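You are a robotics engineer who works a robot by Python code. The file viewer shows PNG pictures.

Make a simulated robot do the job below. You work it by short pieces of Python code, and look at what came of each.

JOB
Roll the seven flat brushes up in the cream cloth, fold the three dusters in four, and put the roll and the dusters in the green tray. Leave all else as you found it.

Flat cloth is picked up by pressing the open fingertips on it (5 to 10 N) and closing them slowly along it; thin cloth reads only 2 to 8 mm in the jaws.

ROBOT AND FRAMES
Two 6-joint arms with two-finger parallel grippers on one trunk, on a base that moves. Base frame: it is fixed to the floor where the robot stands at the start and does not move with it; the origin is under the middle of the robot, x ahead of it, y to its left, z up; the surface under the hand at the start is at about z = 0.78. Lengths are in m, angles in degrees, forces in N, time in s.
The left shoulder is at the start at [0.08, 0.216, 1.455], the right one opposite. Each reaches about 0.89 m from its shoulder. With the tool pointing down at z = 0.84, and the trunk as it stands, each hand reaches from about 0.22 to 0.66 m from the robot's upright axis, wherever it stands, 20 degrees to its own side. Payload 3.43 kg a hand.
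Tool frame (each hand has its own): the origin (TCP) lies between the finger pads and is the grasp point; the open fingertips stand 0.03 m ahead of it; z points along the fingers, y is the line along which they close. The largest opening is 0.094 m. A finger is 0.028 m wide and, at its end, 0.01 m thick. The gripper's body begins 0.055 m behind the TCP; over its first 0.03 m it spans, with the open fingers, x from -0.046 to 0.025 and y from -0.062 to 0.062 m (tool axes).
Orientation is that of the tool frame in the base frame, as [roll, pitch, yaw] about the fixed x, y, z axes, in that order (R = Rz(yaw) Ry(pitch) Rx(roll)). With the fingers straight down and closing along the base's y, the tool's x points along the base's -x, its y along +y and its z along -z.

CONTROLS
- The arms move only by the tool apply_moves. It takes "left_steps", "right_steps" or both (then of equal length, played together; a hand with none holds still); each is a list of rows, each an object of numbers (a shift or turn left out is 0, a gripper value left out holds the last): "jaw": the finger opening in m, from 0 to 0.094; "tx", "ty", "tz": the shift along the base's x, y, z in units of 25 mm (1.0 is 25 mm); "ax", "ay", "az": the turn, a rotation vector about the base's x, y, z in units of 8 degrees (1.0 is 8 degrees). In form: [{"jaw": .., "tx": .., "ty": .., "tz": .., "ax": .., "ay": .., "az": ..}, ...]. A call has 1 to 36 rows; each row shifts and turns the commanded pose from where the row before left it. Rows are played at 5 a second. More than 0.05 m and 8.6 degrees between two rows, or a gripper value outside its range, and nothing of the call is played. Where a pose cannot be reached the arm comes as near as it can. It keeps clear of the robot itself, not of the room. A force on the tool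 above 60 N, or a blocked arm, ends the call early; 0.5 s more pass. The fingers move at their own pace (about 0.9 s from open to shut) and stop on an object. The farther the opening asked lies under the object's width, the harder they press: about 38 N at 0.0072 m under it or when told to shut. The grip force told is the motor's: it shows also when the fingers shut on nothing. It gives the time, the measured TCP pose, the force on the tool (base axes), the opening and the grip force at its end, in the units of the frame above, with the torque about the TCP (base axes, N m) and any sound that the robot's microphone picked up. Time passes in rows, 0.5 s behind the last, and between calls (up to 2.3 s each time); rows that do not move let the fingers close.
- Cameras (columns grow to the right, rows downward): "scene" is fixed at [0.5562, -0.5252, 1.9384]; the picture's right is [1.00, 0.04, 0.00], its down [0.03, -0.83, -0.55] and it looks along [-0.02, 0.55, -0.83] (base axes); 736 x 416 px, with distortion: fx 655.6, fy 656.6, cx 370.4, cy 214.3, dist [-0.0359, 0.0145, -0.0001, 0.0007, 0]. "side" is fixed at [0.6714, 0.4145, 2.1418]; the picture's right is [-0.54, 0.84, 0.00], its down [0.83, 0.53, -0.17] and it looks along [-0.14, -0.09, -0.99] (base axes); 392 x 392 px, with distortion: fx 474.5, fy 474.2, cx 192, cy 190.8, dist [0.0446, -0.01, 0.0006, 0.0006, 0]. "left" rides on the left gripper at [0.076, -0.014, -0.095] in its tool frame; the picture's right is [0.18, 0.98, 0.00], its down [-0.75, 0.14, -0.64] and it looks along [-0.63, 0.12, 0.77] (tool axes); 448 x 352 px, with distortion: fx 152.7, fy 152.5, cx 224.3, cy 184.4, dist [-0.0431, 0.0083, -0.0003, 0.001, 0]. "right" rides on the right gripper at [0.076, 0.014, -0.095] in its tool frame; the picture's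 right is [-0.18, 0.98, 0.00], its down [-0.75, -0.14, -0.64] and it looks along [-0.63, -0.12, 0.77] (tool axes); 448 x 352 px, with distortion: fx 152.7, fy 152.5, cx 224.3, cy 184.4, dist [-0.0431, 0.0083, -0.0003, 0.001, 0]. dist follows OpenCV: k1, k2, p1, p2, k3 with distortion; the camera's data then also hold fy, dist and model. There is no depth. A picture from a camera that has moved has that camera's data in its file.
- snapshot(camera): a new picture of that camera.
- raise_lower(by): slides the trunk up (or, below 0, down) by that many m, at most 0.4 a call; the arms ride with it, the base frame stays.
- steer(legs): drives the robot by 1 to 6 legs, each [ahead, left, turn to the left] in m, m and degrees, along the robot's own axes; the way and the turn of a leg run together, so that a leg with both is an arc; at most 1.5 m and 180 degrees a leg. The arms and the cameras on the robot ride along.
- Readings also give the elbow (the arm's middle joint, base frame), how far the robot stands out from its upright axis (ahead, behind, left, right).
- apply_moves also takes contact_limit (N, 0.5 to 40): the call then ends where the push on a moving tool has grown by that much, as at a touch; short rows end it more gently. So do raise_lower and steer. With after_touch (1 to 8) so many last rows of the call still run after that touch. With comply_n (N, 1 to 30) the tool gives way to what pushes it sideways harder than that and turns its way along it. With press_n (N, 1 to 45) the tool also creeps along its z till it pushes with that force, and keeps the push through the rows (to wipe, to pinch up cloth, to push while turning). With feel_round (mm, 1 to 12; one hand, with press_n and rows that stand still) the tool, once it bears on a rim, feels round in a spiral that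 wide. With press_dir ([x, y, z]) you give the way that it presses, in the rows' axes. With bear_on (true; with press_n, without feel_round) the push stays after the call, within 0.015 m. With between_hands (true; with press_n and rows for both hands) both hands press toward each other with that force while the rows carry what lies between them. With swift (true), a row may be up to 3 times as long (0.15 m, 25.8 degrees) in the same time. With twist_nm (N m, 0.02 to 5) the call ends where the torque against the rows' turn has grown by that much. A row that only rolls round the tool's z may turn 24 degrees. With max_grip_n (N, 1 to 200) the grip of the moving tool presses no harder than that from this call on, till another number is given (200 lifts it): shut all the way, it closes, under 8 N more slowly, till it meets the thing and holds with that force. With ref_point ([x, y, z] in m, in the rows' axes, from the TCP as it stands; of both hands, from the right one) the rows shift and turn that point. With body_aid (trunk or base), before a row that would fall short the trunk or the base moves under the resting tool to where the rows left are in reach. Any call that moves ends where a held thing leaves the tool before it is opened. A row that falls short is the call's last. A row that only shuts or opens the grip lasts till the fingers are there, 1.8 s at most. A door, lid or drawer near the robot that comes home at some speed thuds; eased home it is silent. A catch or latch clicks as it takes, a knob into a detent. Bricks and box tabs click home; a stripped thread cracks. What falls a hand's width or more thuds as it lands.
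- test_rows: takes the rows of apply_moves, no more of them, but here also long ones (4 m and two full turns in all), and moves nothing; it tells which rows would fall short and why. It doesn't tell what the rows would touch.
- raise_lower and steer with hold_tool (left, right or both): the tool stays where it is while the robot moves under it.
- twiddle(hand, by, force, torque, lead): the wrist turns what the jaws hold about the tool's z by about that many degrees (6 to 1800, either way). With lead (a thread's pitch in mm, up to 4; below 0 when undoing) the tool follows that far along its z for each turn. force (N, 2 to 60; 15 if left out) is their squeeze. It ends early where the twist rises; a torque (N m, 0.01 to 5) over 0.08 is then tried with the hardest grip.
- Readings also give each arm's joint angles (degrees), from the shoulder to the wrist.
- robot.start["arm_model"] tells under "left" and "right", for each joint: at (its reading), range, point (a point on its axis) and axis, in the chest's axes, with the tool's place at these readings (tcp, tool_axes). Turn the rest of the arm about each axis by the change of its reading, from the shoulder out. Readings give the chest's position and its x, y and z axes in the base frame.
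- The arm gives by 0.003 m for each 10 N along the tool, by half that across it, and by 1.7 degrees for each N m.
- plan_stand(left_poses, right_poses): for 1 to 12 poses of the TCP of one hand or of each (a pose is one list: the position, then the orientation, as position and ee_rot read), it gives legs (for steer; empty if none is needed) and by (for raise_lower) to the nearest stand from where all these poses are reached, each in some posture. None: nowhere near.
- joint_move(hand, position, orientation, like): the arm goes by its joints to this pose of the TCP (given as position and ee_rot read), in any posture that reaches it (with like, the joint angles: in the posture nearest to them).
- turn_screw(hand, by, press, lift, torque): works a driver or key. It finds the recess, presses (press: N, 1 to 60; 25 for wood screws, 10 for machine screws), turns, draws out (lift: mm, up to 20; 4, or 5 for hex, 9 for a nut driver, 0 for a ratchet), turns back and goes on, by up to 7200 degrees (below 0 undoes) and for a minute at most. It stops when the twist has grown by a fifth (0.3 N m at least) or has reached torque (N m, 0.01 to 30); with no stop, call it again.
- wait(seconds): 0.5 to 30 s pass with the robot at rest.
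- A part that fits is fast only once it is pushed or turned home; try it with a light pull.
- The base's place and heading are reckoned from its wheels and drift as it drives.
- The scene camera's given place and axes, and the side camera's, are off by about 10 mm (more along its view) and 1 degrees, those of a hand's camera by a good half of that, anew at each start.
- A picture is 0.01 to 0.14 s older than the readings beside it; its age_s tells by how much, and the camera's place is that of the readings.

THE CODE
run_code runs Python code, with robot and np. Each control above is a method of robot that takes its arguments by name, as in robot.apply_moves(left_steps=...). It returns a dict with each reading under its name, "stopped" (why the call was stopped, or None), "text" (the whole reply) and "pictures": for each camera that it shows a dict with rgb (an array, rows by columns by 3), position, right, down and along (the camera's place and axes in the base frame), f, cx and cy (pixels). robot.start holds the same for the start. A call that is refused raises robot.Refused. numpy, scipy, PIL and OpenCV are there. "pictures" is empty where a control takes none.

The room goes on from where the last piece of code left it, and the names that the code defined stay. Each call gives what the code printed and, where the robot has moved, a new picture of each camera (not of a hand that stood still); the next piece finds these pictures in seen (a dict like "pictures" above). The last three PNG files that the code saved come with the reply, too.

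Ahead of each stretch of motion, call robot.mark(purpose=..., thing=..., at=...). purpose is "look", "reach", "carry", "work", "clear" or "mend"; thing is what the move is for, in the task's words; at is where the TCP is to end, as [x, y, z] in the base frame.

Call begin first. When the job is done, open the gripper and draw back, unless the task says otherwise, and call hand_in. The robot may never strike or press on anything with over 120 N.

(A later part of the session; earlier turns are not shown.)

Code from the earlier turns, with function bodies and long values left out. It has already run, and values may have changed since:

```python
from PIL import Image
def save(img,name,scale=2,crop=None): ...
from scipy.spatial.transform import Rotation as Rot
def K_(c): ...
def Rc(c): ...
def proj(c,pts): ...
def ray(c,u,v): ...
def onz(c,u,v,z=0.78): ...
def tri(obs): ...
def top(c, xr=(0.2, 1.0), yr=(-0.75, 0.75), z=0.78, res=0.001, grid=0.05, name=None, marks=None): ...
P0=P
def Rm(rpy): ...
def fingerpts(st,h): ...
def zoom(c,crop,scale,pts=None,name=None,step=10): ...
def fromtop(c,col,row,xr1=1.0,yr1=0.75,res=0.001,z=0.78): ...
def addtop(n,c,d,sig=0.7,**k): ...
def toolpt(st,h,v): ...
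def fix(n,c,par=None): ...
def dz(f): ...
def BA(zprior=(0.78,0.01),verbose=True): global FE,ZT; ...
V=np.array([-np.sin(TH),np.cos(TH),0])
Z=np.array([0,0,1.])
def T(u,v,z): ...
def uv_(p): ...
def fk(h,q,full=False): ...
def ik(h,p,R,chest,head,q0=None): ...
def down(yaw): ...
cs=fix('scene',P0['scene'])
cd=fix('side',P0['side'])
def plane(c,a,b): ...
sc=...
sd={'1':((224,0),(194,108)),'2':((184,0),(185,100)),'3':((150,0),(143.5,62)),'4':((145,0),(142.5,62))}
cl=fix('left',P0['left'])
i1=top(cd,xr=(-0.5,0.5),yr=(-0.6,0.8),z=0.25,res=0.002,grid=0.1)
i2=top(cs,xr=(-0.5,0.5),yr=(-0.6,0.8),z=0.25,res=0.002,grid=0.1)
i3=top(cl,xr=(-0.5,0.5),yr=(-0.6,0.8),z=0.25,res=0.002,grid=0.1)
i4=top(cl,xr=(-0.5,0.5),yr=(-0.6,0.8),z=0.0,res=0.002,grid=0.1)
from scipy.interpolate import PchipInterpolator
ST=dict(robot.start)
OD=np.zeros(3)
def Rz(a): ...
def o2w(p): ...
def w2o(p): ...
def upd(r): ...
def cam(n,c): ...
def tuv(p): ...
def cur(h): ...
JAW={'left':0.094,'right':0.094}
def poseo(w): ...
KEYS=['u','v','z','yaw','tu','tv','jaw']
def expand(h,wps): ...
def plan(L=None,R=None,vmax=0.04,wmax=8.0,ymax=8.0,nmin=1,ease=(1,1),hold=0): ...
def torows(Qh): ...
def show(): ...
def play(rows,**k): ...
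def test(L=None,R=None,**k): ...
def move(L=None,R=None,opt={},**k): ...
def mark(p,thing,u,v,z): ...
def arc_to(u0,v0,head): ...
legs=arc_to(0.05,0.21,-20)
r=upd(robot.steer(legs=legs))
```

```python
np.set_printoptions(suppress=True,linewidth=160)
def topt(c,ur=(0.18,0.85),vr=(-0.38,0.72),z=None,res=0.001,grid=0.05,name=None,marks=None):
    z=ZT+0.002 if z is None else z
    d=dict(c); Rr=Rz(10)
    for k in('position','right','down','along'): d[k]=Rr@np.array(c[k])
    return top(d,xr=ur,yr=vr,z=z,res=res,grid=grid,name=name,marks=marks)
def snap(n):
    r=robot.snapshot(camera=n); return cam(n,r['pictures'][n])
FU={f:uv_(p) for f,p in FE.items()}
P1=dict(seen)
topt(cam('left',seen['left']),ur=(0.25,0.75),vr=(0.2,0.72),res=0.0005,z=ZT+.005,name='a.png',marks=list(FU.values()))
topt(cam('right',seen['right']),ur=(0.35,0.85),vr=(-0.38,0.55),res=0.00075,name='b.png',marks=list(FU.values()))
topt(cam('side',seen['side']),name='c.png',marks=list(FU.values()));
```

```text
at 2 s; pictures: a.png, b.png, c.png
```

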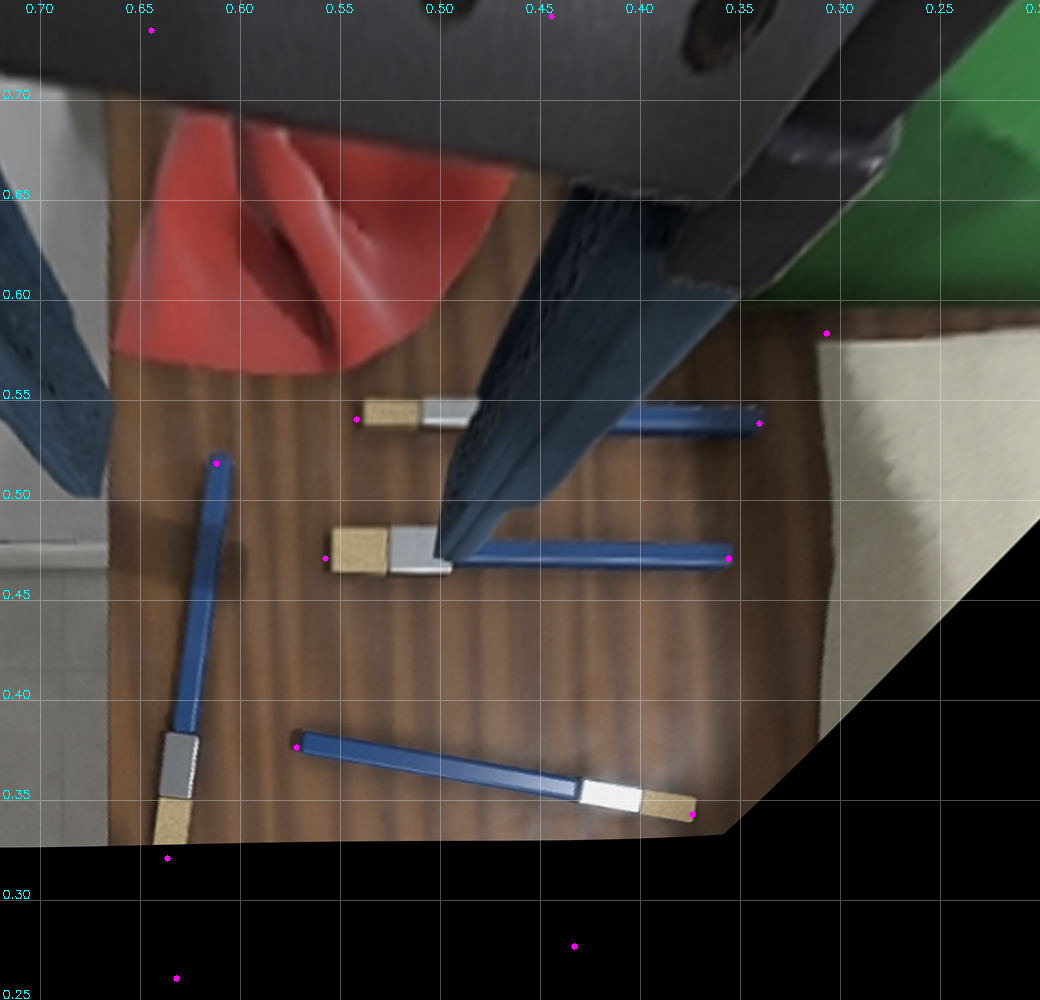

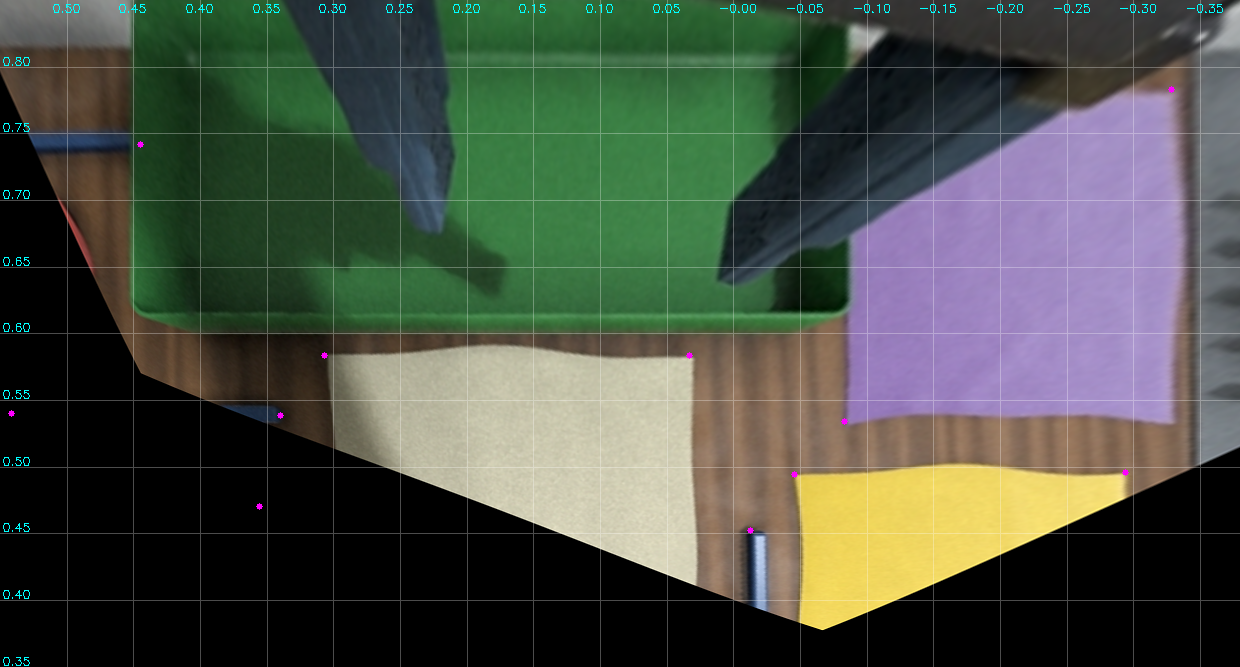

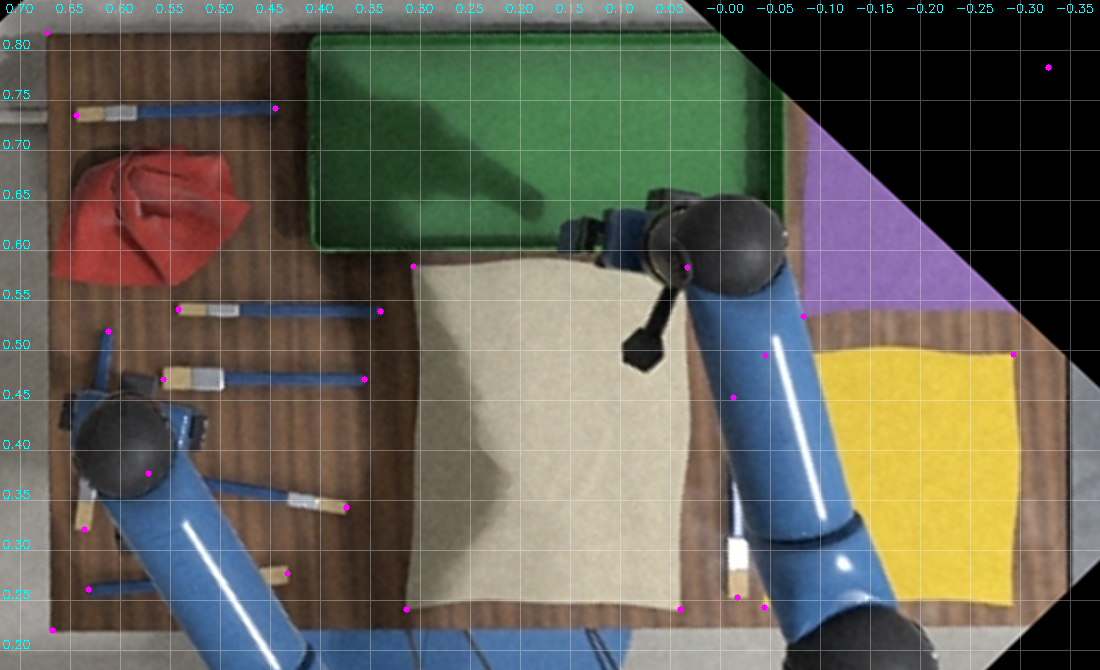

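```python
OD[2]=0.3; c_=T(0.5,0.08,0); OD[:2]=(c_+0.002*V-Rz(OD[2])@c_)[:2]
mark('reach','flat brushes',.739,.545,.81)
Lw=[dict(u=.739,v=.545,z=.93,yaw=92,tu=0,tv=0,jaw=.034)]; Rw=[dict(u=.353,v=-.017,z=.93,yaw=180.5,tu=0,tv=0,jaw=.03)]
test(Lw,Rw)
move(Lw,Rw);show()
topt(cam('left',seen['left']) if False else snap('left'),ur=(0.6,0.85),vr=(0.4,0.72),res=0.0004,z=ZT+.008,name='a.png',marks=list(FU.values()))
topt(snap('right'),ur=(0.2,0.5),vr=(-0.15,0.15),res=0.0004,z=ZT+.008,name='b.png',marks=list(FU.values()));
```

```text
12 rows: every row is in reach
>> left joints allow a turn about the tool's z of: [70.0, -270.0] | right joints allow a turn about the tool's z of: [170.0, -170.0]
left uvz [0.7405 0.547  0.9288] ori [92.1  0.1  0.5] gap 0.0353 grip 0.1 F [0.0, 0.1, 0.4] q [23, 48, 0, 30, 0, -78, -102]
right uvz [ 0.3544 -0.0134  0.9293] ori [180.6  -0.2  -0.2] gap 0.0289 grip 0.1 F [1.7, -1.7, 0.7] q [-11, -15, 0, 118, 0, -104, 1]
chest z 1.4548 t 5.1 stopped None
at 5 s; pictures: scene, right, left, side, a.png, b.png
```

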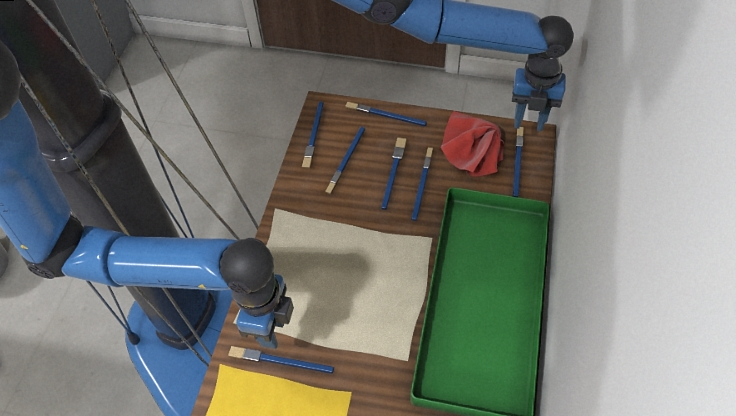

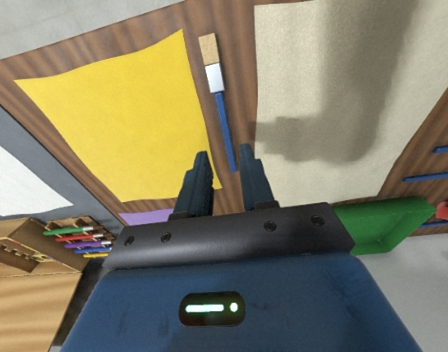

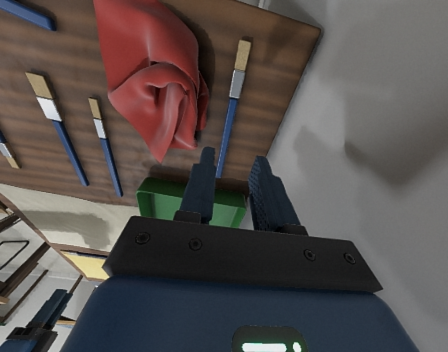

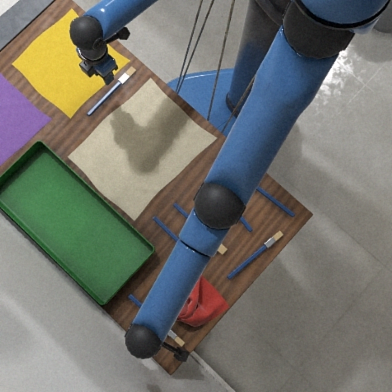

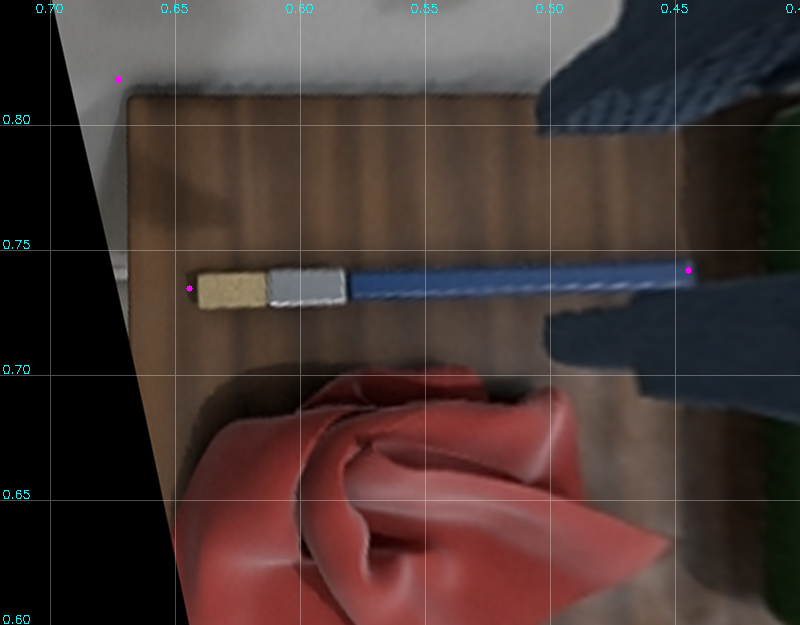

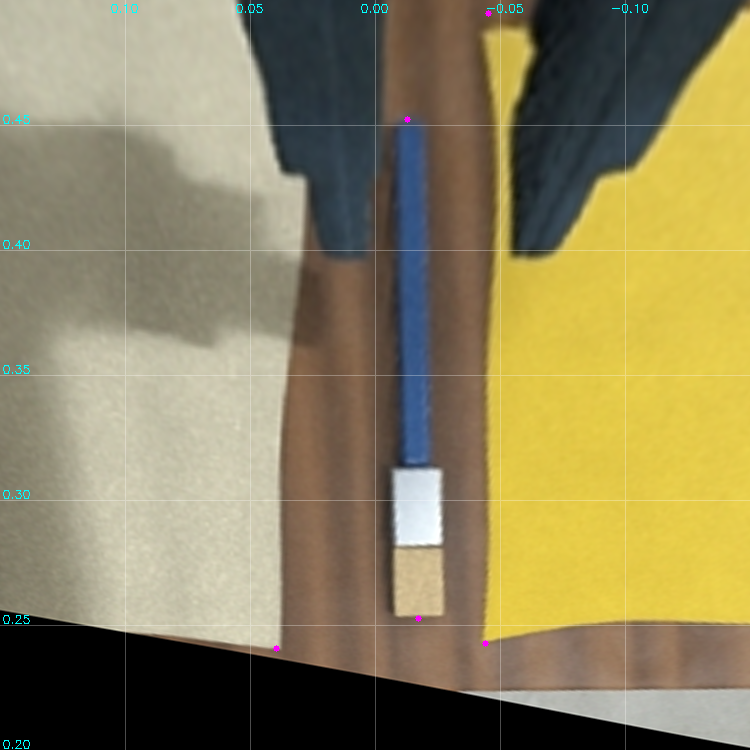

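```python
upd(robot.raise_lower(by=-0.105));show()
move([dict(u=.737,v=.542,z=.8095,yaw=92.3,tu=0,tv=0)],[dict(u=.353,v=-.016,z=.8095,yaw=180.8,tu=0,tv=0)],vmax=.008,opt=dict(contact_limit=10));show()
play({'left':[{'jaw':0.0}],'right':[{'jaw':0.0}]},max_grip_n=20);show()
```

```text
left uvz [0.7405 0.5469 0.824 ] ori [92.1  0.1  0.3] gap 0.0353 grip 0.1 F [-1.1, -0.3, -0.2] q [23, 48, 0, 30, 0, -78, -101]
right uvz [ 0.3544 -0.0136  0.825 ] ori [180.6  -0.2  -0.3] gap 0.0289 grip 0.0 F [0.8, -1.2, 1.1] q [-11, -15, 0, 119, 0, -104, 0]
chest z 1.3493 t 6.9 stopped None
>> left joints allow a turn about the tool's z of: [70.0, -270.0] | right joints allow a turn about the tool's z of: [170.0, -170.0]
left uvz [0.736  0.5422 0.8102] ori [92.1  0.2 -0.2] gap 0.0353 grip 0.1 F [-0.6, -0.8, 1.7] q [23, 46, 0, 30, 0, -76, -101]
right uvz [ 0.3531 -0.0153  0.8101] ori [180.5  -0.2   0.1] gap 0.0289 grip 0.4 F [2.3, -1.1, 3.5] q [-10, -15, 0, 116, 0, -101, 0]
chest z 1.3494 t 8.1 stopped None
>> left joints allow a turn about the tool's z of: [70.0, -270.0] | right joints allow a turn about the tool's z of: [170.0, -170.0]
left uvz [0.7364 0.5424 0.81  ] ori [92.  0.  0.] gap 0.011 grip 17.4 F [-1.3, -1.5, 0.7] q [23, 47, 0, 28, 0, -76, -101]
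right uvz [ 0.3523 -0.0162  0.8101] ori [180.5  -0.    0.1] gap 0.011 grip 18.0 F [-0.1, -1.4, 5.1] q [-10, -15, 0, 116, 0, -101, 0]
chest z 1.3493 t 9.9 stopped None
at 10 s; pictures: scene, right, left, side
```

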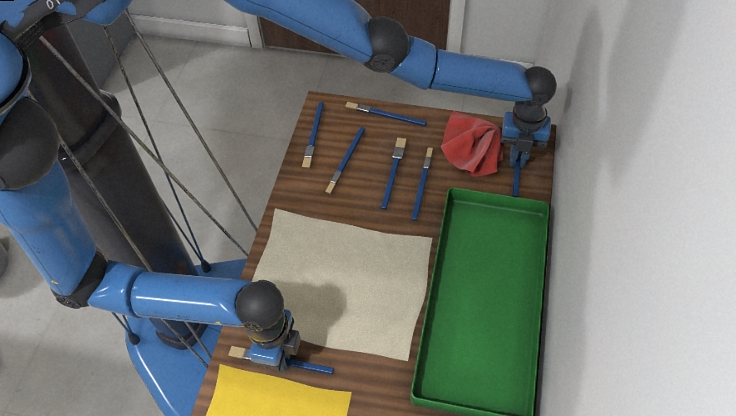

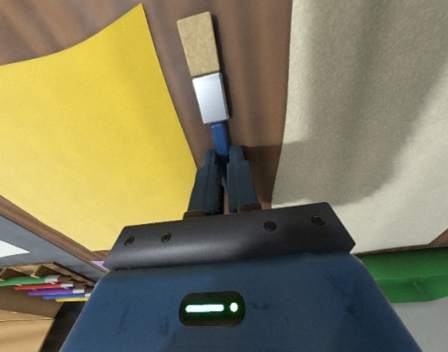

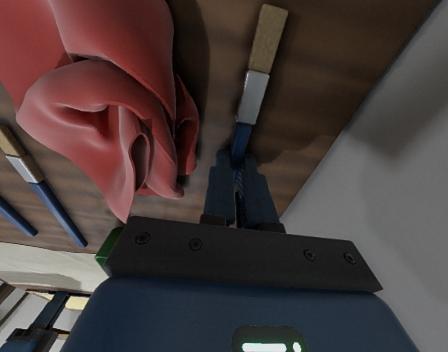

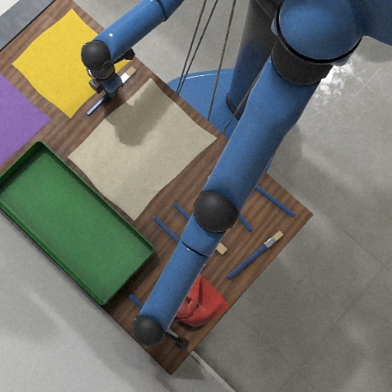

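```python
mark('carry','flat brushes',.339,.172,.813)
upd(robot.raise_lower(by=0.09))
Lw=[dict(u=.60,v=.48,z=.90),dict(u=.48,v=.42,z=.885,yaw=90),dict(u=.43,v=.39,z=.875)]
Rw=[dict(u=.345,v=.09,z=.885,yaw=240),dict(u=.339,v=.172,z=.845,yaw=270),dict(z=.8135)]
test(Lw,Rw)
try: move(Lw,Rw,ymax=14)
except robot.Refused as e:
    print('refused',e); move(Lw,Rw)
show()
```

```text
15 rows: every row is in reach
refused row 2 steps farther than a row can; nothing moved
>> left joints allow a turn about the tool's z of: [80.0, -250.0] | right joints allow a turn about the tool's z of: [220.0, -120.0]
left uvz [0.4297 0.3901 0.876 ] ori [90.3  0.1 -0.3] gap 0.011 grip 17.6 F [1.7, -0.9, 0.5] q [6, -14, 0, 111, 0, -97, -86]
right uvz [0.339  0.1723 0.8147] ori [270.1  -0.2   0.3] gap 0.011 grip 18.3 F [0.3, -0.3, 0.8] q [-47, -6, 0, 93, 0, -87, -52]
chest z 1.4394 t 15.1 stopped None
at 15 s; pictures: scene, right, left, side
```

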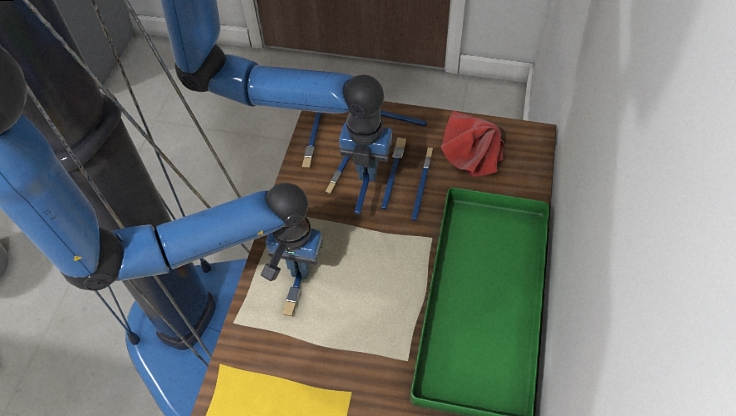

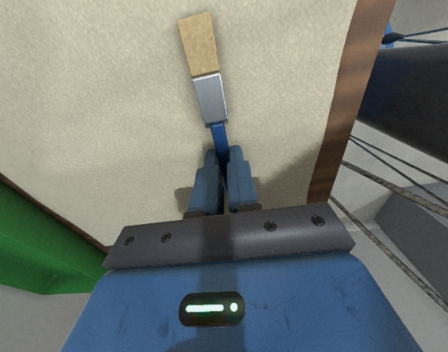

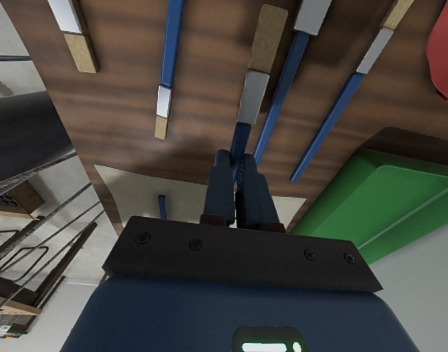

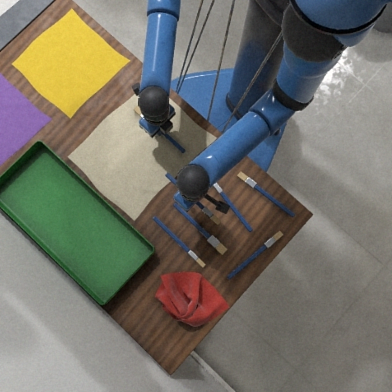

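```python
def jaw(L=None,R=None,**k):
    rows={h:[{'jaw':x}] for h,x in(('left',L),('right',R)) if x is not None}
    return play(rows,**k)
def cat(*parts):
    hs={h for p in parts for h in p}; out={h:[] for h in hs}
    for p in parts:
        n=len(list(p.values())[0])
        for h in hs: out[h]+=p.get(h,[{'tx':0.0} for _ in range(n)])
    return out
mark('clear','flat brush',.30,-.03,.88)
jaw(R=.024)
mark('carry','flat brush',.355,.172,.82)
move([dict(v=.385),dict(u=.39,v=.29,z=.865),dict(u=.355,v=.172,z=.845),dict(z=.82)],
     [dict(z=.86),dict(u=.31,v=.03,z=.885),dict(u=.30,v=-.03,z=.88,jaw=.03),dict(z=.88)])
show()
jaw(L=.022)
BR={k:(FU[k+'e'],FU[k+'t']) for k in('b2','b3','b4','b5','b6')}
def bpose(k):
    e,t=BR[k];c=(e+t)/2;a=np.degrees(np.arctan2(*(t-e)[::-1]))
    if k!='b4': a=a%180
    return c[0],c[1],a
def goto_brush(k,z=.8105):
    u,v,a=bpose(k); c=cur('left'); mark('reach','flat brush',u,v,z)
    move([dict(z=c[2]+.025),dict(u=(c[0]+u)/2,v=(c[1]+v)/2,z=max(.865,c[2]+.035),yaw=(c[3]+a)/2,jaw=.03),dict(u=u,v=v,z=.84,yaw=a,jaw=.032,tu=0,tv=0),dict(z=z)])
print({k:np.round(bpose(k),3) for k in BR})
goto_brush('b5');show()
topt(snap('scene'),ur=(0.2,0.62),vr=(-0.02,0.68),res=0.0005,z=ZT+.008,name='a.png');
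```

```text
>> right joints allow a turn about the tool's z of: [220.0, -120.0]
>> left joints allow a turn about the tool's z of: [130.0, -210.0] | right joints allow a turn about the tool's z of: [260.0, -70.0]
left uvz [0.3551 0.1715 0.82  ] ori [90.3  0.  -0.2] gap 0.011 grip 17.6 F [-0.2, -1.8, 2.1] q [-42, -8, 0, 95, 0, -88, -39]
right uvz [ 0.2997 -0.0298  0.8802] ori [270.1   0.1   0.3] gap 0.0293 grip 0.1 F [1.0, -0.4, 2.2] q [-6, -24, 0, 119, 0, -96, -93]
chest z 1.4394 t 18.5 stopped None
>> left joints allow a turn about the tool's z of: [130.0, -210.0]
{'b2': array([ 0.54 ,  0.441, 89.468]), 'b3': array([ 0.471,  0.457, 89.906]), 'b4': array([  0.42 ,   0.624, 172.913]), 'b5': array([ 0.36 ,  0.473, 80.399]), 'b6': array([ 0.269,  0.532, 94.6  ])}
>> left hand out of reach, approached as far as the arm can: row 9 (row 9: the arm would meet the robot's body; short by 0.018 m and 1.0 degrees) | left joints allow a turn about the tool's z of: [60.0, -280.0]
left uvz [0.3588 0.448  0.8522] ori [81.1 -0.2  0.2] gap 0.0331 grip 0.1 F [0.3, -2.2, 0.7] q [21, -24, 0, 114, 0, -90, -111]
right uvz [ 0.2997 -0.0299  0.8801] ori [270.1   0.1   0.3] gap 0.0293 grip 0.0 F [2.0, -0.9, 0.8] q [-6, -24, 0, 119, 0, -96, -93]
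chest z 1.4394 t 21.7 stopped None
at 22 s; pictures: scene, right, left, side, a.png
```

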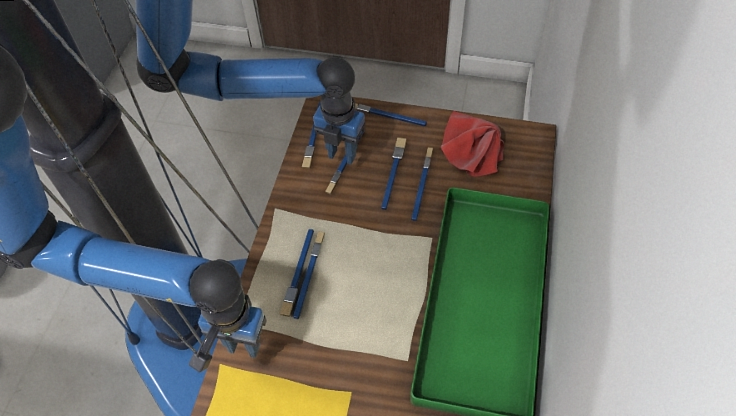

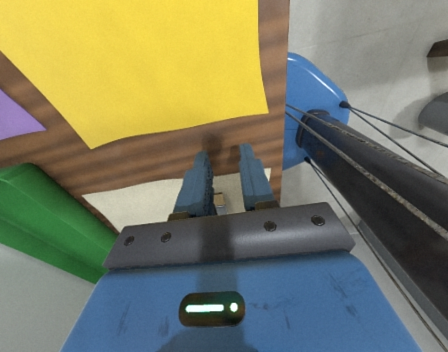

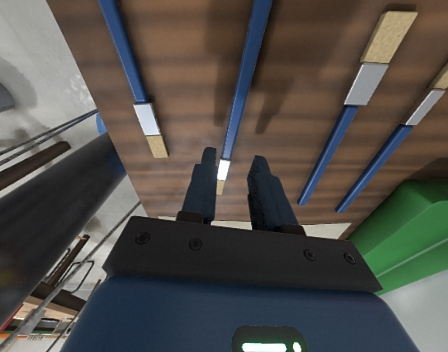

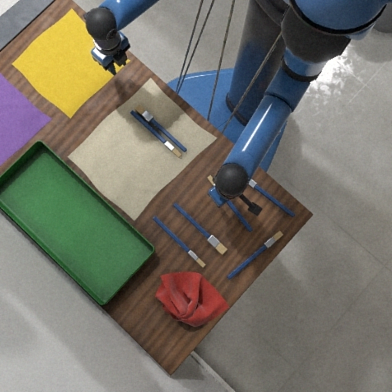

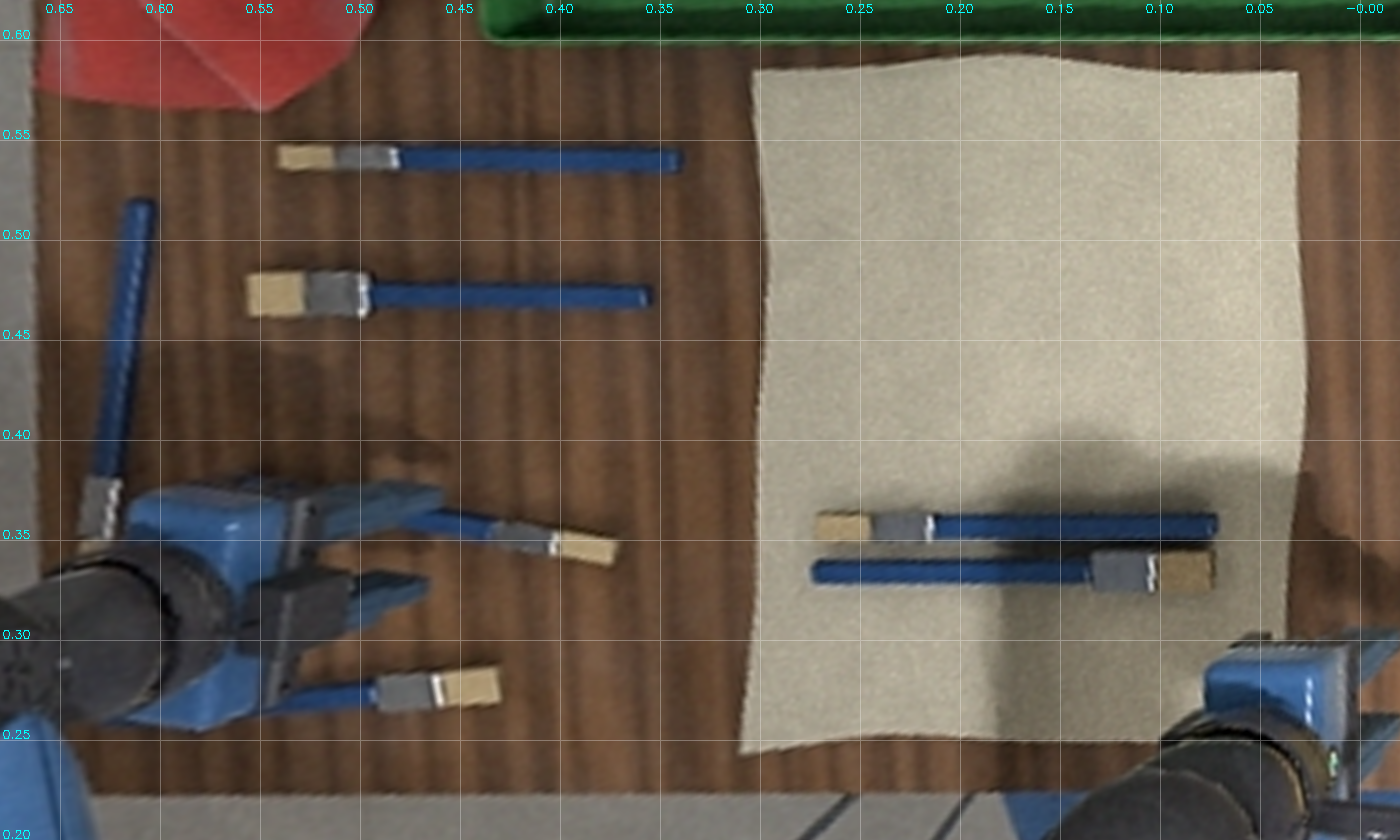

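```python
def chk(h,w,stand,cz):
    ch=T(stand[0],stand[1],cz); hd=stand[2]
    R=Rz(-10)@Rot.from_rotvec(np.radians([w[4] if len(w)>4 else 0,w[5] if len(w)>5 else 0,0])).as_matrix()@down(w[3])
    q,e=ik(h,T(*w[:3]),R,ch,hd); el=fk(h,q,True)[2][3]
    return q.astype(int).tolist(),e,round(float(np.hypot(el[0]+.13,el[1])),3)
x,y,hd=ST['robot x, y, heading']; now=(*uv_(o2w([x,y,0])),hd+OD[2]); print(now,chk('left',cur('left'),now,1.4394))
for stand in [(0,.17,-10),(-.02,.17,-10),(-.01,.17,-5)]:
    print(stand)
    for h,w in [('left',(.36,.473,.81,80)),('left',(.269,.532,.81,95)),('left',(.269,.532,.86,95)),('left',(.54,.44,.81,90)),('left',(.255,.25,.81,90)),('right',(.255,.09,.81,270)),('left',(.575,.25,.81,90)),('right',(.575,.09,.81,270)),('left',(.4,.25,.98,90)),('left',(.22,.25,.82,90))]:
        print('  ',h,w,chk(h,w,stand,1.4394))
```

```text
(np.float64(0.04859039798238514), np.float64(0.20805784928637852), np.float64(-19.599999999999998)) ([21, -25, 0, 114, 0, -90, -111], 0.0, 0.199)
(0, 0.17, -10)
   left (0.36, 0.473, 0.81, 80) ([17, -9, 0, 95, 0, -86, -117], 0.0, 0.283)
   left (0.269, 0.532, 0.81, 95) ([38, -17, 0, 102, 0, -84, -123], 0.0, 0.231)
   left (0.269, 0.532, 0.86, 95) ([38, -19, 0, 112, 0, -93, -123], 0.0, 0.219)
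   left (0.54, 0.44, 0.81, 90) ([7, 20, 0, 59, 0, -79, -97], 0.0, 0.436)
   left (0.255, 0.25, 0.81, 90) ([-38, -20, 0, 104, 0, -84, -52], 0.0, 0.304)
   right (0.255, 0.09, 0.81, 270) ([-38, -20, 0, 104, 0, -84, -52], 0.0, 0.304)
   left (0.575, 0.25, 0.81, 90) ([-15, 32, 0, 39, 0, -71, -75], 0.0, 0.454)
   right (0.575, 0.09, 0.81, 270) ([-15, 32, 0, 39, 0, -71, -75], 0.0, 0.454)
   left (0.4, 0.25, 0.98, 90) ([-23, 1, 0, 115, 0, -115, -67], 3.2, 0.319)
   left (0.22, 0.25, 0.82, 90) ([-44, -25, 0, 109, 0, -84, -46], 0.0, 0.323)
(-0.02, 0.17, -10)
   left (0.36, 0.473, 0.81, 80) ([16, -6, 0, 92, 0, -86, -116], 0.0, 0.3)
   left (0.269, 0.532, 0.81, 95) ([35, -15, 0, 100, 0, -85, -120], 0.0, 0.244)
   left (0.269, 0.532, 0.86, 95) ([35, -16, 0, 110, 0, -94, -120], 0.0, 0.238)
   left (0.54, 0.44, 0.81, 90) ([6, 24, 0, 52, 0, -77, -96], 0.0, 0.455)
   left (0.255, 0.25, 0.81, 90) ([-35, -18, 0, 102, 0, -84, -55], 0.0, 0.298)
   right (0.255, 0.09, 0.81, 270) ([-35, -18, 0, 102, 0, -84, -55], 0.0, 0.298)
   left (0.575, 0.25, 0.81, 90) ([-15, 41, 0, 23, 0, -64, -75], 0.0, 0.489)
   right (0.575, 0.09, 0.81, 270) ([-15, 41, 0, 23, 0, -63, -75], 0.0, 0.489)
   left (0.4, 0.25, 0.98, 90) ([-22, 4, 0, 112, 0, -115, -68], 1.8, 0.329)
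   left (0.22, 0.25, 0.82, 90) ([-40, -22, 0, 107, 0, -85, -50], 0.0, 0.31)
(-0.01, 0.17, -5)
   left (0.36, 0.473, 0.81, 80) ([10, -5, 0, 91, 0, -86, -115], 0.0, 0.305)
   left (0.269, 0.532, 0.81, 95) ([28, -14, 0, 99, 0, -85, -118], 0.0, 0.252)
   left (0.269, 0.532, 0.86, 95) ([28, -15, 0, 109, 0, -94, -118], 0.0, 0.246)
   left (0.54, 0.44, 0.81, 90) ([1, 26, 0, 49, 0, -75, -96], 0.0, 0.458)
   left (0.255, 0.25, 0.81, 90) ([-40, -16, 0, 101, 0, -85, -55], 0.0, 0.303)
   right (0.255, 0.09, 0.81, 270) ([-33, -22, 0, 105, 0, -83, -52], 0.0, 0.298)
   left (0.575, 0.25, 0.81, 90) ([-20, 46, 0, 12, 0, -58, -75], 3.9, 0.493)
   right (0.575, 0.09, 0.81, 270) ([-10, 29, 0, 44, 0, -73, -75], 0.0, 0.452)
   left (0.4, 0.25, 0.98, 90) ([-27, 6, 0, 109, 0, -115, -68], 0.8, 0.331)
   left (0.22, 0.25, 0.82, 90) ([-45, -21, 0, 106, 0, -85, -50], 0.0, 0.317)
at 22 s; pictures: none, as the robot has not moved
```

```python
legs=arc_to(-0.01,0.17,-10);print(legs)
mark('reach','flat brush',.36,.473,.81)
upd(robot.steer(legs=legs));show();print(ST['robot x, y, heading'],ST['chest axes'])
topt(snap('left'),ur=(0.2,0.62),vr=(0.3,0.72),res=0.0005,z=ZT+.008,name='a.png',marks=list(FU.values()))
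topt(snap('right'),ur=(0.2,0.62),vr=(-0.36,0.1),res=0.0005,z=ZT+.003,name='b.png',marks=list(FU.values()));
```

```text
[[-0.05526493688237545, -0.04287723041904958, 9.599999999999998]]
left uvz [0.2537 0.4581 0.8528] ori [91.  -0.1  0.1] gap 0.0331 grip 0.1 F [0.1, -0.7, 0.1] q [21, -24, 0, 114, 0, -90, -111]
right uvz [ 0.2765 -0.023   0.8802] ori [279.9   0.1   0.2] gap 0.0293 grip 0.1 F [2.4, -1.3, -1.4] q [-6, -24, 0, 119, 0, -96, -93]
chest z 1.4394 t 23.4 stopped None
[0.0183, 0.1697, -10.0] [[0.9849, -0.1729, 0.0015], [0.1729, 0.9849, 0.0012], [-0.0017, -0.0009, 1.0]]
at 23 s; pictures: scene, right, left, side, a.png, b.png
```

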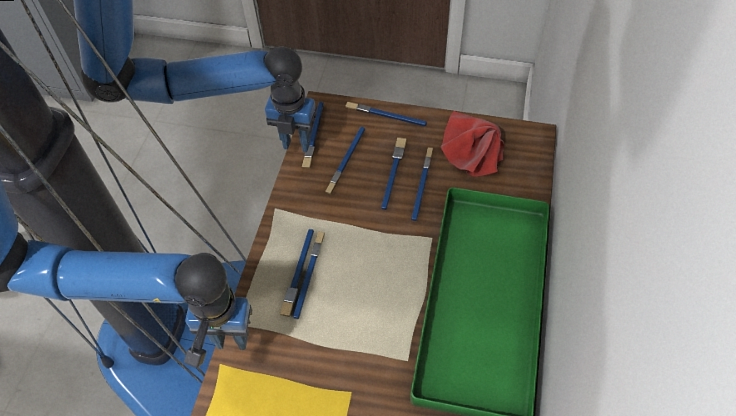

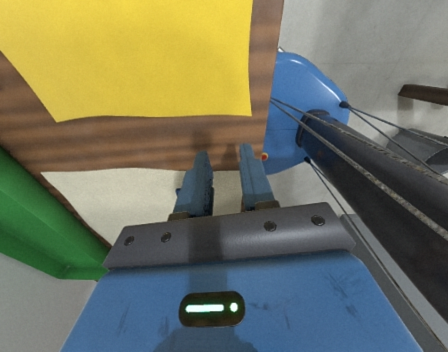

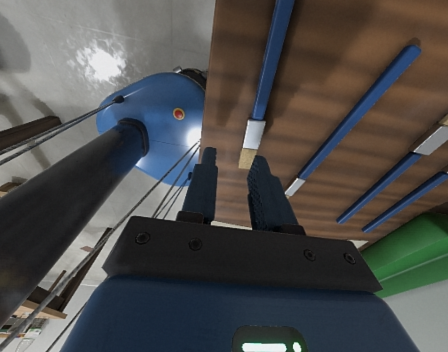

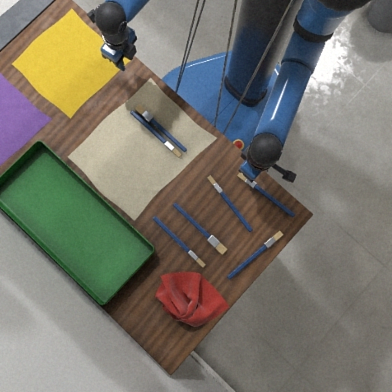

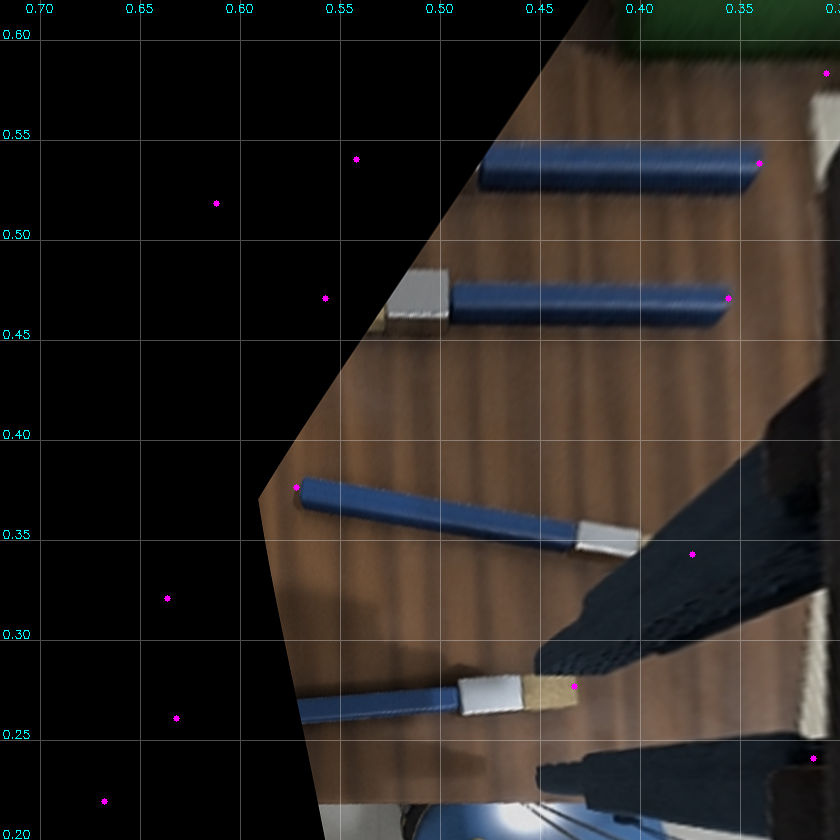

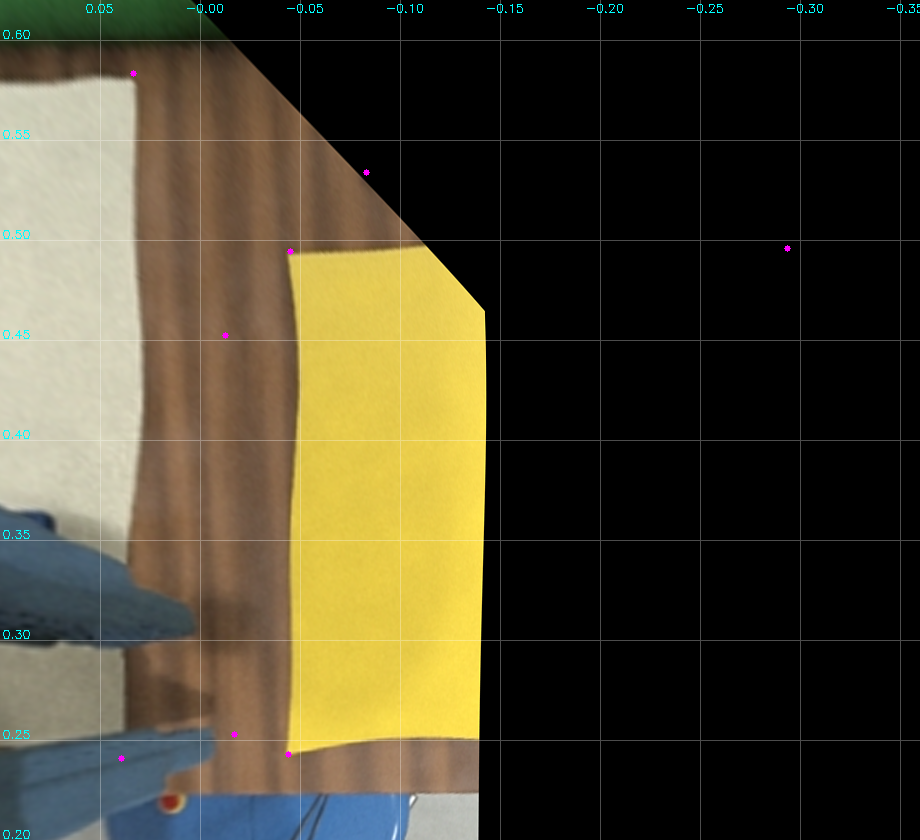

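```python
def play(rows,check=True,**k):
    kw={h+'_steps':x for h,x in rows.items()}
    if check and any(abs(a.get('tx',0))+abs(a.get('ty',0))+abs(a.get('tz',0))+abs(a.get('ax',0))+abs(a.get('ay',0))+abs(a.get('az',0))>0 for x in rows.values() for a in x):
        t=robot.test_rows(**kw)['text']
        if 'every row is in reach' not in t: raise RuntimeError(t)
    r=upd(robot.apply_moves(**kw,**k))
    for h,x in rows.items():
        js=[a['jaw'] for a in x if 'jaw' in a]
        if js: JAW[h]=js[-1]
    extra=[l for l in r['text'].split('\n') if not any(l.startswith(p) for p in('left_','right_','clock','trunk tr','robot x','stands','chest','left joints allow','right joints allow'))]
    if extra: print('>>',' | '.join(extra))
    return r
def carry_brush(u,z,v=.172):
    jaw(L=0.0); g=ST['left_finger_gap']; print('gap',g,ST['left_contact_force'])
    assert 0.008<g<0.014
    c=cur('left'); mark('carry','flat brush',u,v,z)
    move([dict(z=c[2]+.03),dict(u=(c[0]+u)/2,v=(c[1]+v)/2,z=max(.865,z+.035),yaw=(c[3]+90)/2),dict(u=u,v=v,z=z+.022,yaw=90,tu=0,tv=0),dict(z=z)])
    print('at',np.round(cur('left'),4),ST['left_contact_force'])
    jaw(L=.022)
move([dict(u=.358,v=.471,z=.84,yaw=80.5,tu=0,tv=0),dict(z=.8105)]);show()
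carry_brush(.371,.821)
goto_brush('b3');show()
topt(snap('scene'),ur=(0.2,0.62),vr=(-0.02,0.68),res=0.0005,z=ZT+.008,name='a.png');
```

```text
left uvz [0.3592 0.4716 0.81  ] ori [80.5  0.1 -0. ] gap 0.0331 grip 0.3 F [-0.5, -0.6, 1.1] q [16, -8, 0, 93, 0, -86, -116]
right uvz [ 0.2783 -0.0217  0.8801] ori [279.9   0.    0.3] gap 0.0293 grip 0.0 F [0.6, 0.1, 1.8] q [-6, -24, 0, 119, 0, -96, -93]
chest z 1.4394 t 25.4 stopped None
gap 0.011 [-1.5, -0.3, 0.9]
at [ 0.3712  0.1724  0.821  90.0005  0.2     0.3     0.    ] [0.2, -1.7, 0.8]
left uvz [0.471  0.4572 0.8103] ori [89.9 -0.1  0.1] gap 0.0312 grip 0.0 F [-0.6, -1.1, 1.3] q [10, 10, 0, 74, 0, -84, -100]
right uvz [ 0.2784 -0.0219  0.88  ] ori [279.9   0.    0.3] gap 0.0293 grip 0.1 F [1.5, -0.5, 1.2] q [-6, -24, 0, 119, 0, -96, -93]
chest z 1.4394 t 32.9 stopped None
at 33 s; pictures: scene, left, side, a.png
```

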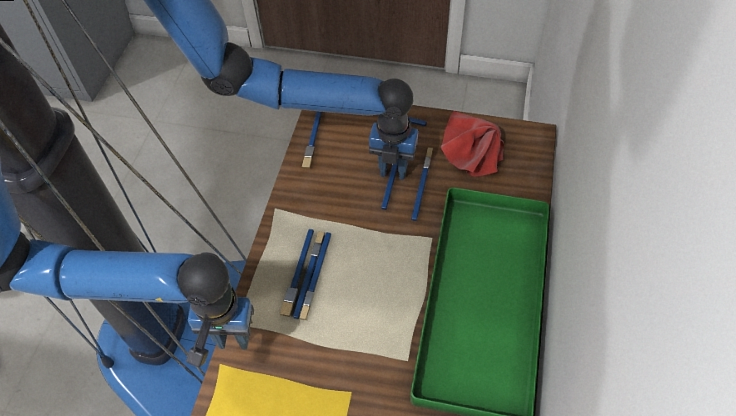

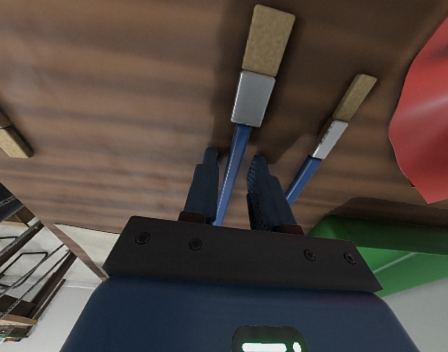

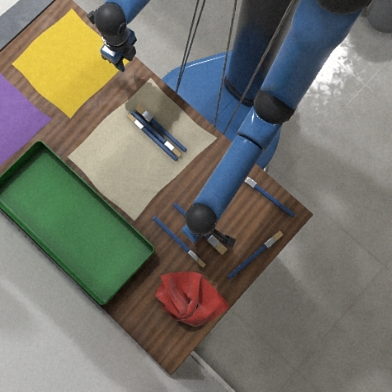

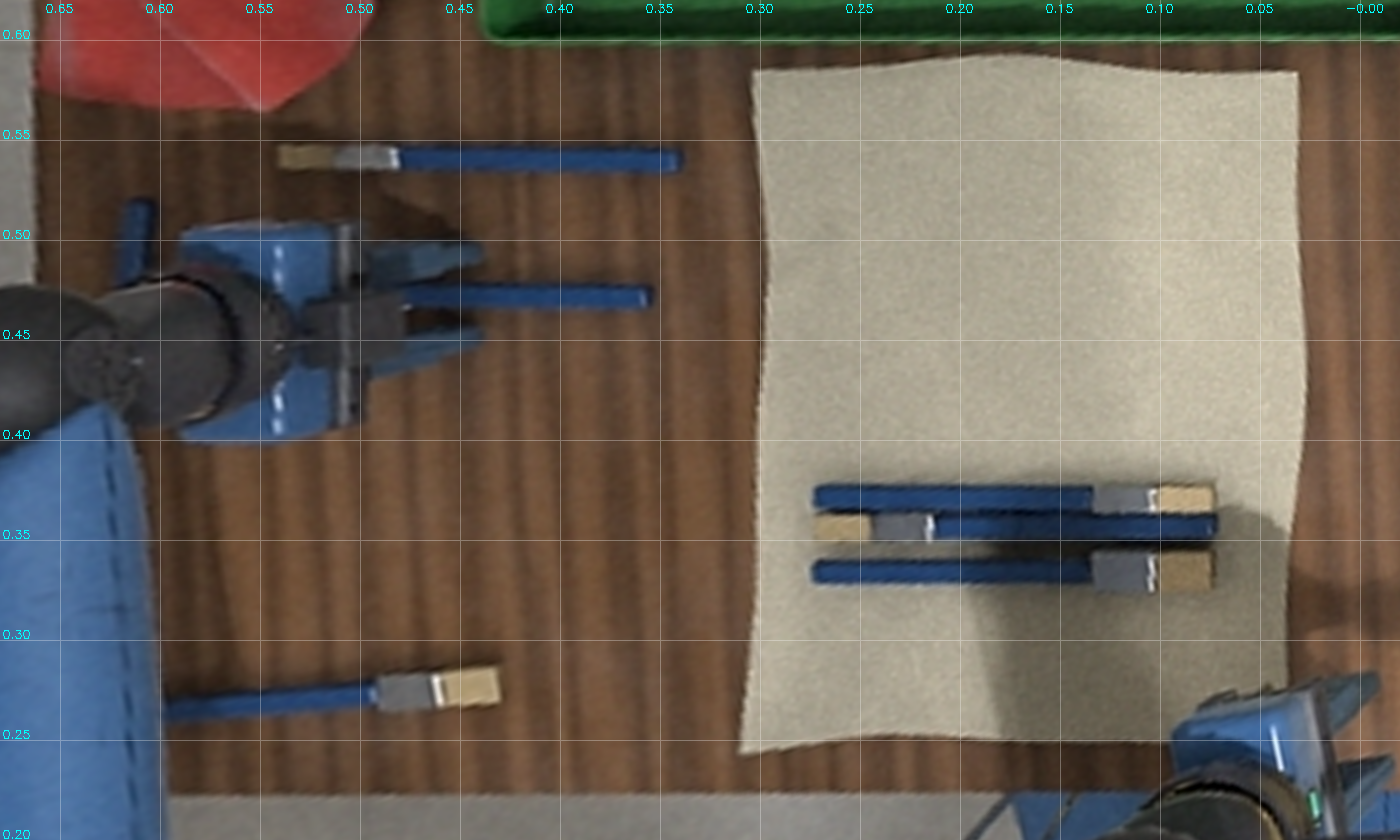

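```python
carry_brush(.343,.8235,v=.171)
goto_brush('b6');show()
topt(snap('scene'),ur=(0.2,0.42),vr=(-0.02,0.36),res=0.0004,z=ZT+.015,name='a.png');
carry_brush(.364,.829,v=.171)
goto_brush('b2');show()
topt(snap('scene'),ur=(0.2,0.42),vr=(-0.02,0.36),res=0.0004,z=ZT+.015,name='b.png');
```

```text
gap 0.011 [-0.6, -0.2, 0.2]
at [ 0.3422  0.171   0.824  89.9002 -0.2002 -0.0997  0.    ] [-0.2, -1.2, 0.3]
Traceback (most recent call last):
  File "code17", line 3, in <module>
    goto_brush('b6');show()
    ~~~~~~~~~~^^^^^^
  File "code13", line 25, in goto_brush
    move([dict(z=c[2]+.025),dict(u=(c[0]+u)/2,v=(c[1]+v)/2,z=max(.865,c[2]+.035),yaw=(c[3]+a)/2,jaw=.03),dict(u=u,v=v,z=.84,yaw=a,jaw=.032,tu=0,tv=0),dict(z=z)])
    ~~~~^^^^^^^^^^^^^^^^^^^^^^^^^^^^^^^^^^^^^^^^^^^^^^^^^^^^^^^^^^^^^^^^^^^^^^^^^^^^^^^^^^^^^^^^^^^^^^^^^^^^^^^^^^^^^^^^^^^^^^^^^^^^^^^^^^^^^^^^^^^^^^^^^^^^^^^^^
  File "code8", line 89, in move
    rows,Q=plan(L,R,**k); return play(rows,**opt)
                                 ~~~~^^^^^^^^^^^^
  File "code16", line 6, in play
    if 'every row is in reach' not in t: raise RuntimeError(t)
                                         ^^^^^^^^^^^^^^^^^^^^^
RuntimeError: left hand would fall short: row 11, 12 (row 11: the arm would meet the robot's body; short by 0.028 m and 0.0 degrees; the last pose is in reach with the trunk moved by 0.05 m; with body_aid the robot looks for a place from which the rows are in reach)
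at 38 s; pictures: scene, left, side
```

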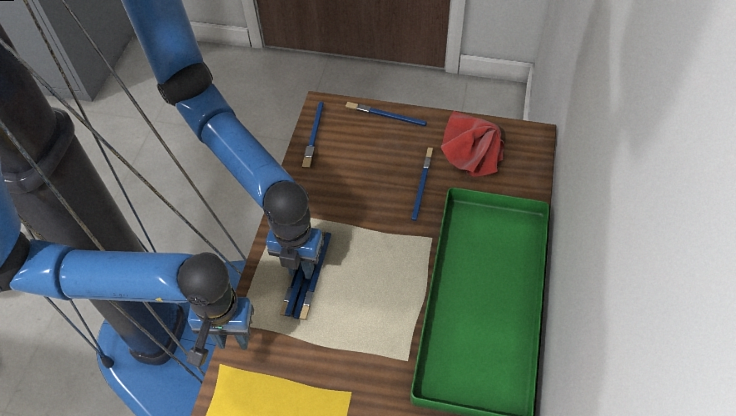

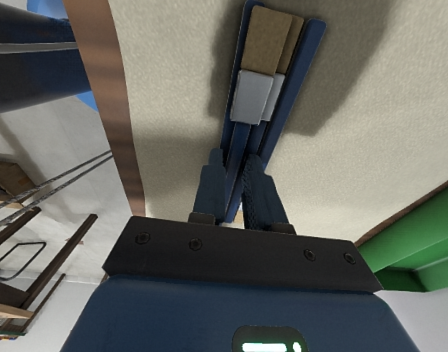

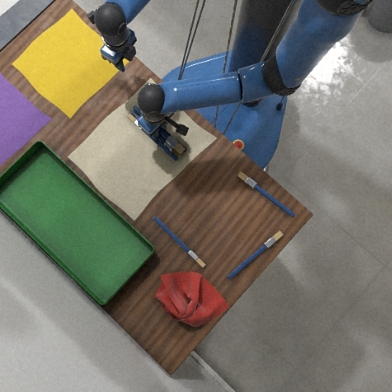

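```python
def brush_wps(k,z=.8105,tv=0,tu=0,dv=0):
    u,v,a=bpose(k); c=cur('left'); v+=dv
    u-=0.03*np.sin(np.radians(-tv)); v-=0.03*np.sin(np.radians(tu))
    return [dict(z=c[2]+.025),dict(u=(c[0]+u)/2+.015,v=(c[1]+v)/2,z=max(.865,c[2]+.035),yaw=(c[3]+a)/2,jaw=.03,tv=tv/2),dict(u=u,v=v,z=.838,yaw=a,jaw=.032,tu=tu,tv=tv),dict(z=z)]
for tv,tu,dv in[(2,0,0),(4,0,0),(6,0,0),(8,0,0),(0,0,.01),(0,0,.02),(4,0,.01)]:
    print(tv,tu,dv,end=' ');test(brush_wps('b6',tv=tv,tu=tu,dv=dv))
```

```text
2 0 0 13 rows: every row is in reach
4 0 0 13 rows: every row is in reach
6 0 0 13 rows: every row is in reach
8 0 0 13 rows: every row is in reach
0 0 0.01 13 rows: left hand would fall short: row 11, 12 (row 11: the arm would meet the robot's body; short by 0.018 m and 0.0 degrees; another posture of the arm reaches the last pose; with body_aid the robot looks for a place from which the rows are in reach)
0 0 0.02 13 rows: left hand would fall short: row 11 (row 11: the arm would meet the robot's body; short by 0.016 m and 0.0 degrees; another posture of the arm reaches the last pose; with body_aid the robot looks for a place from which the rows are in reach)
4 0 0.01 13 rows: every row is in reach
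at 38 s; pictures: scene, side
```

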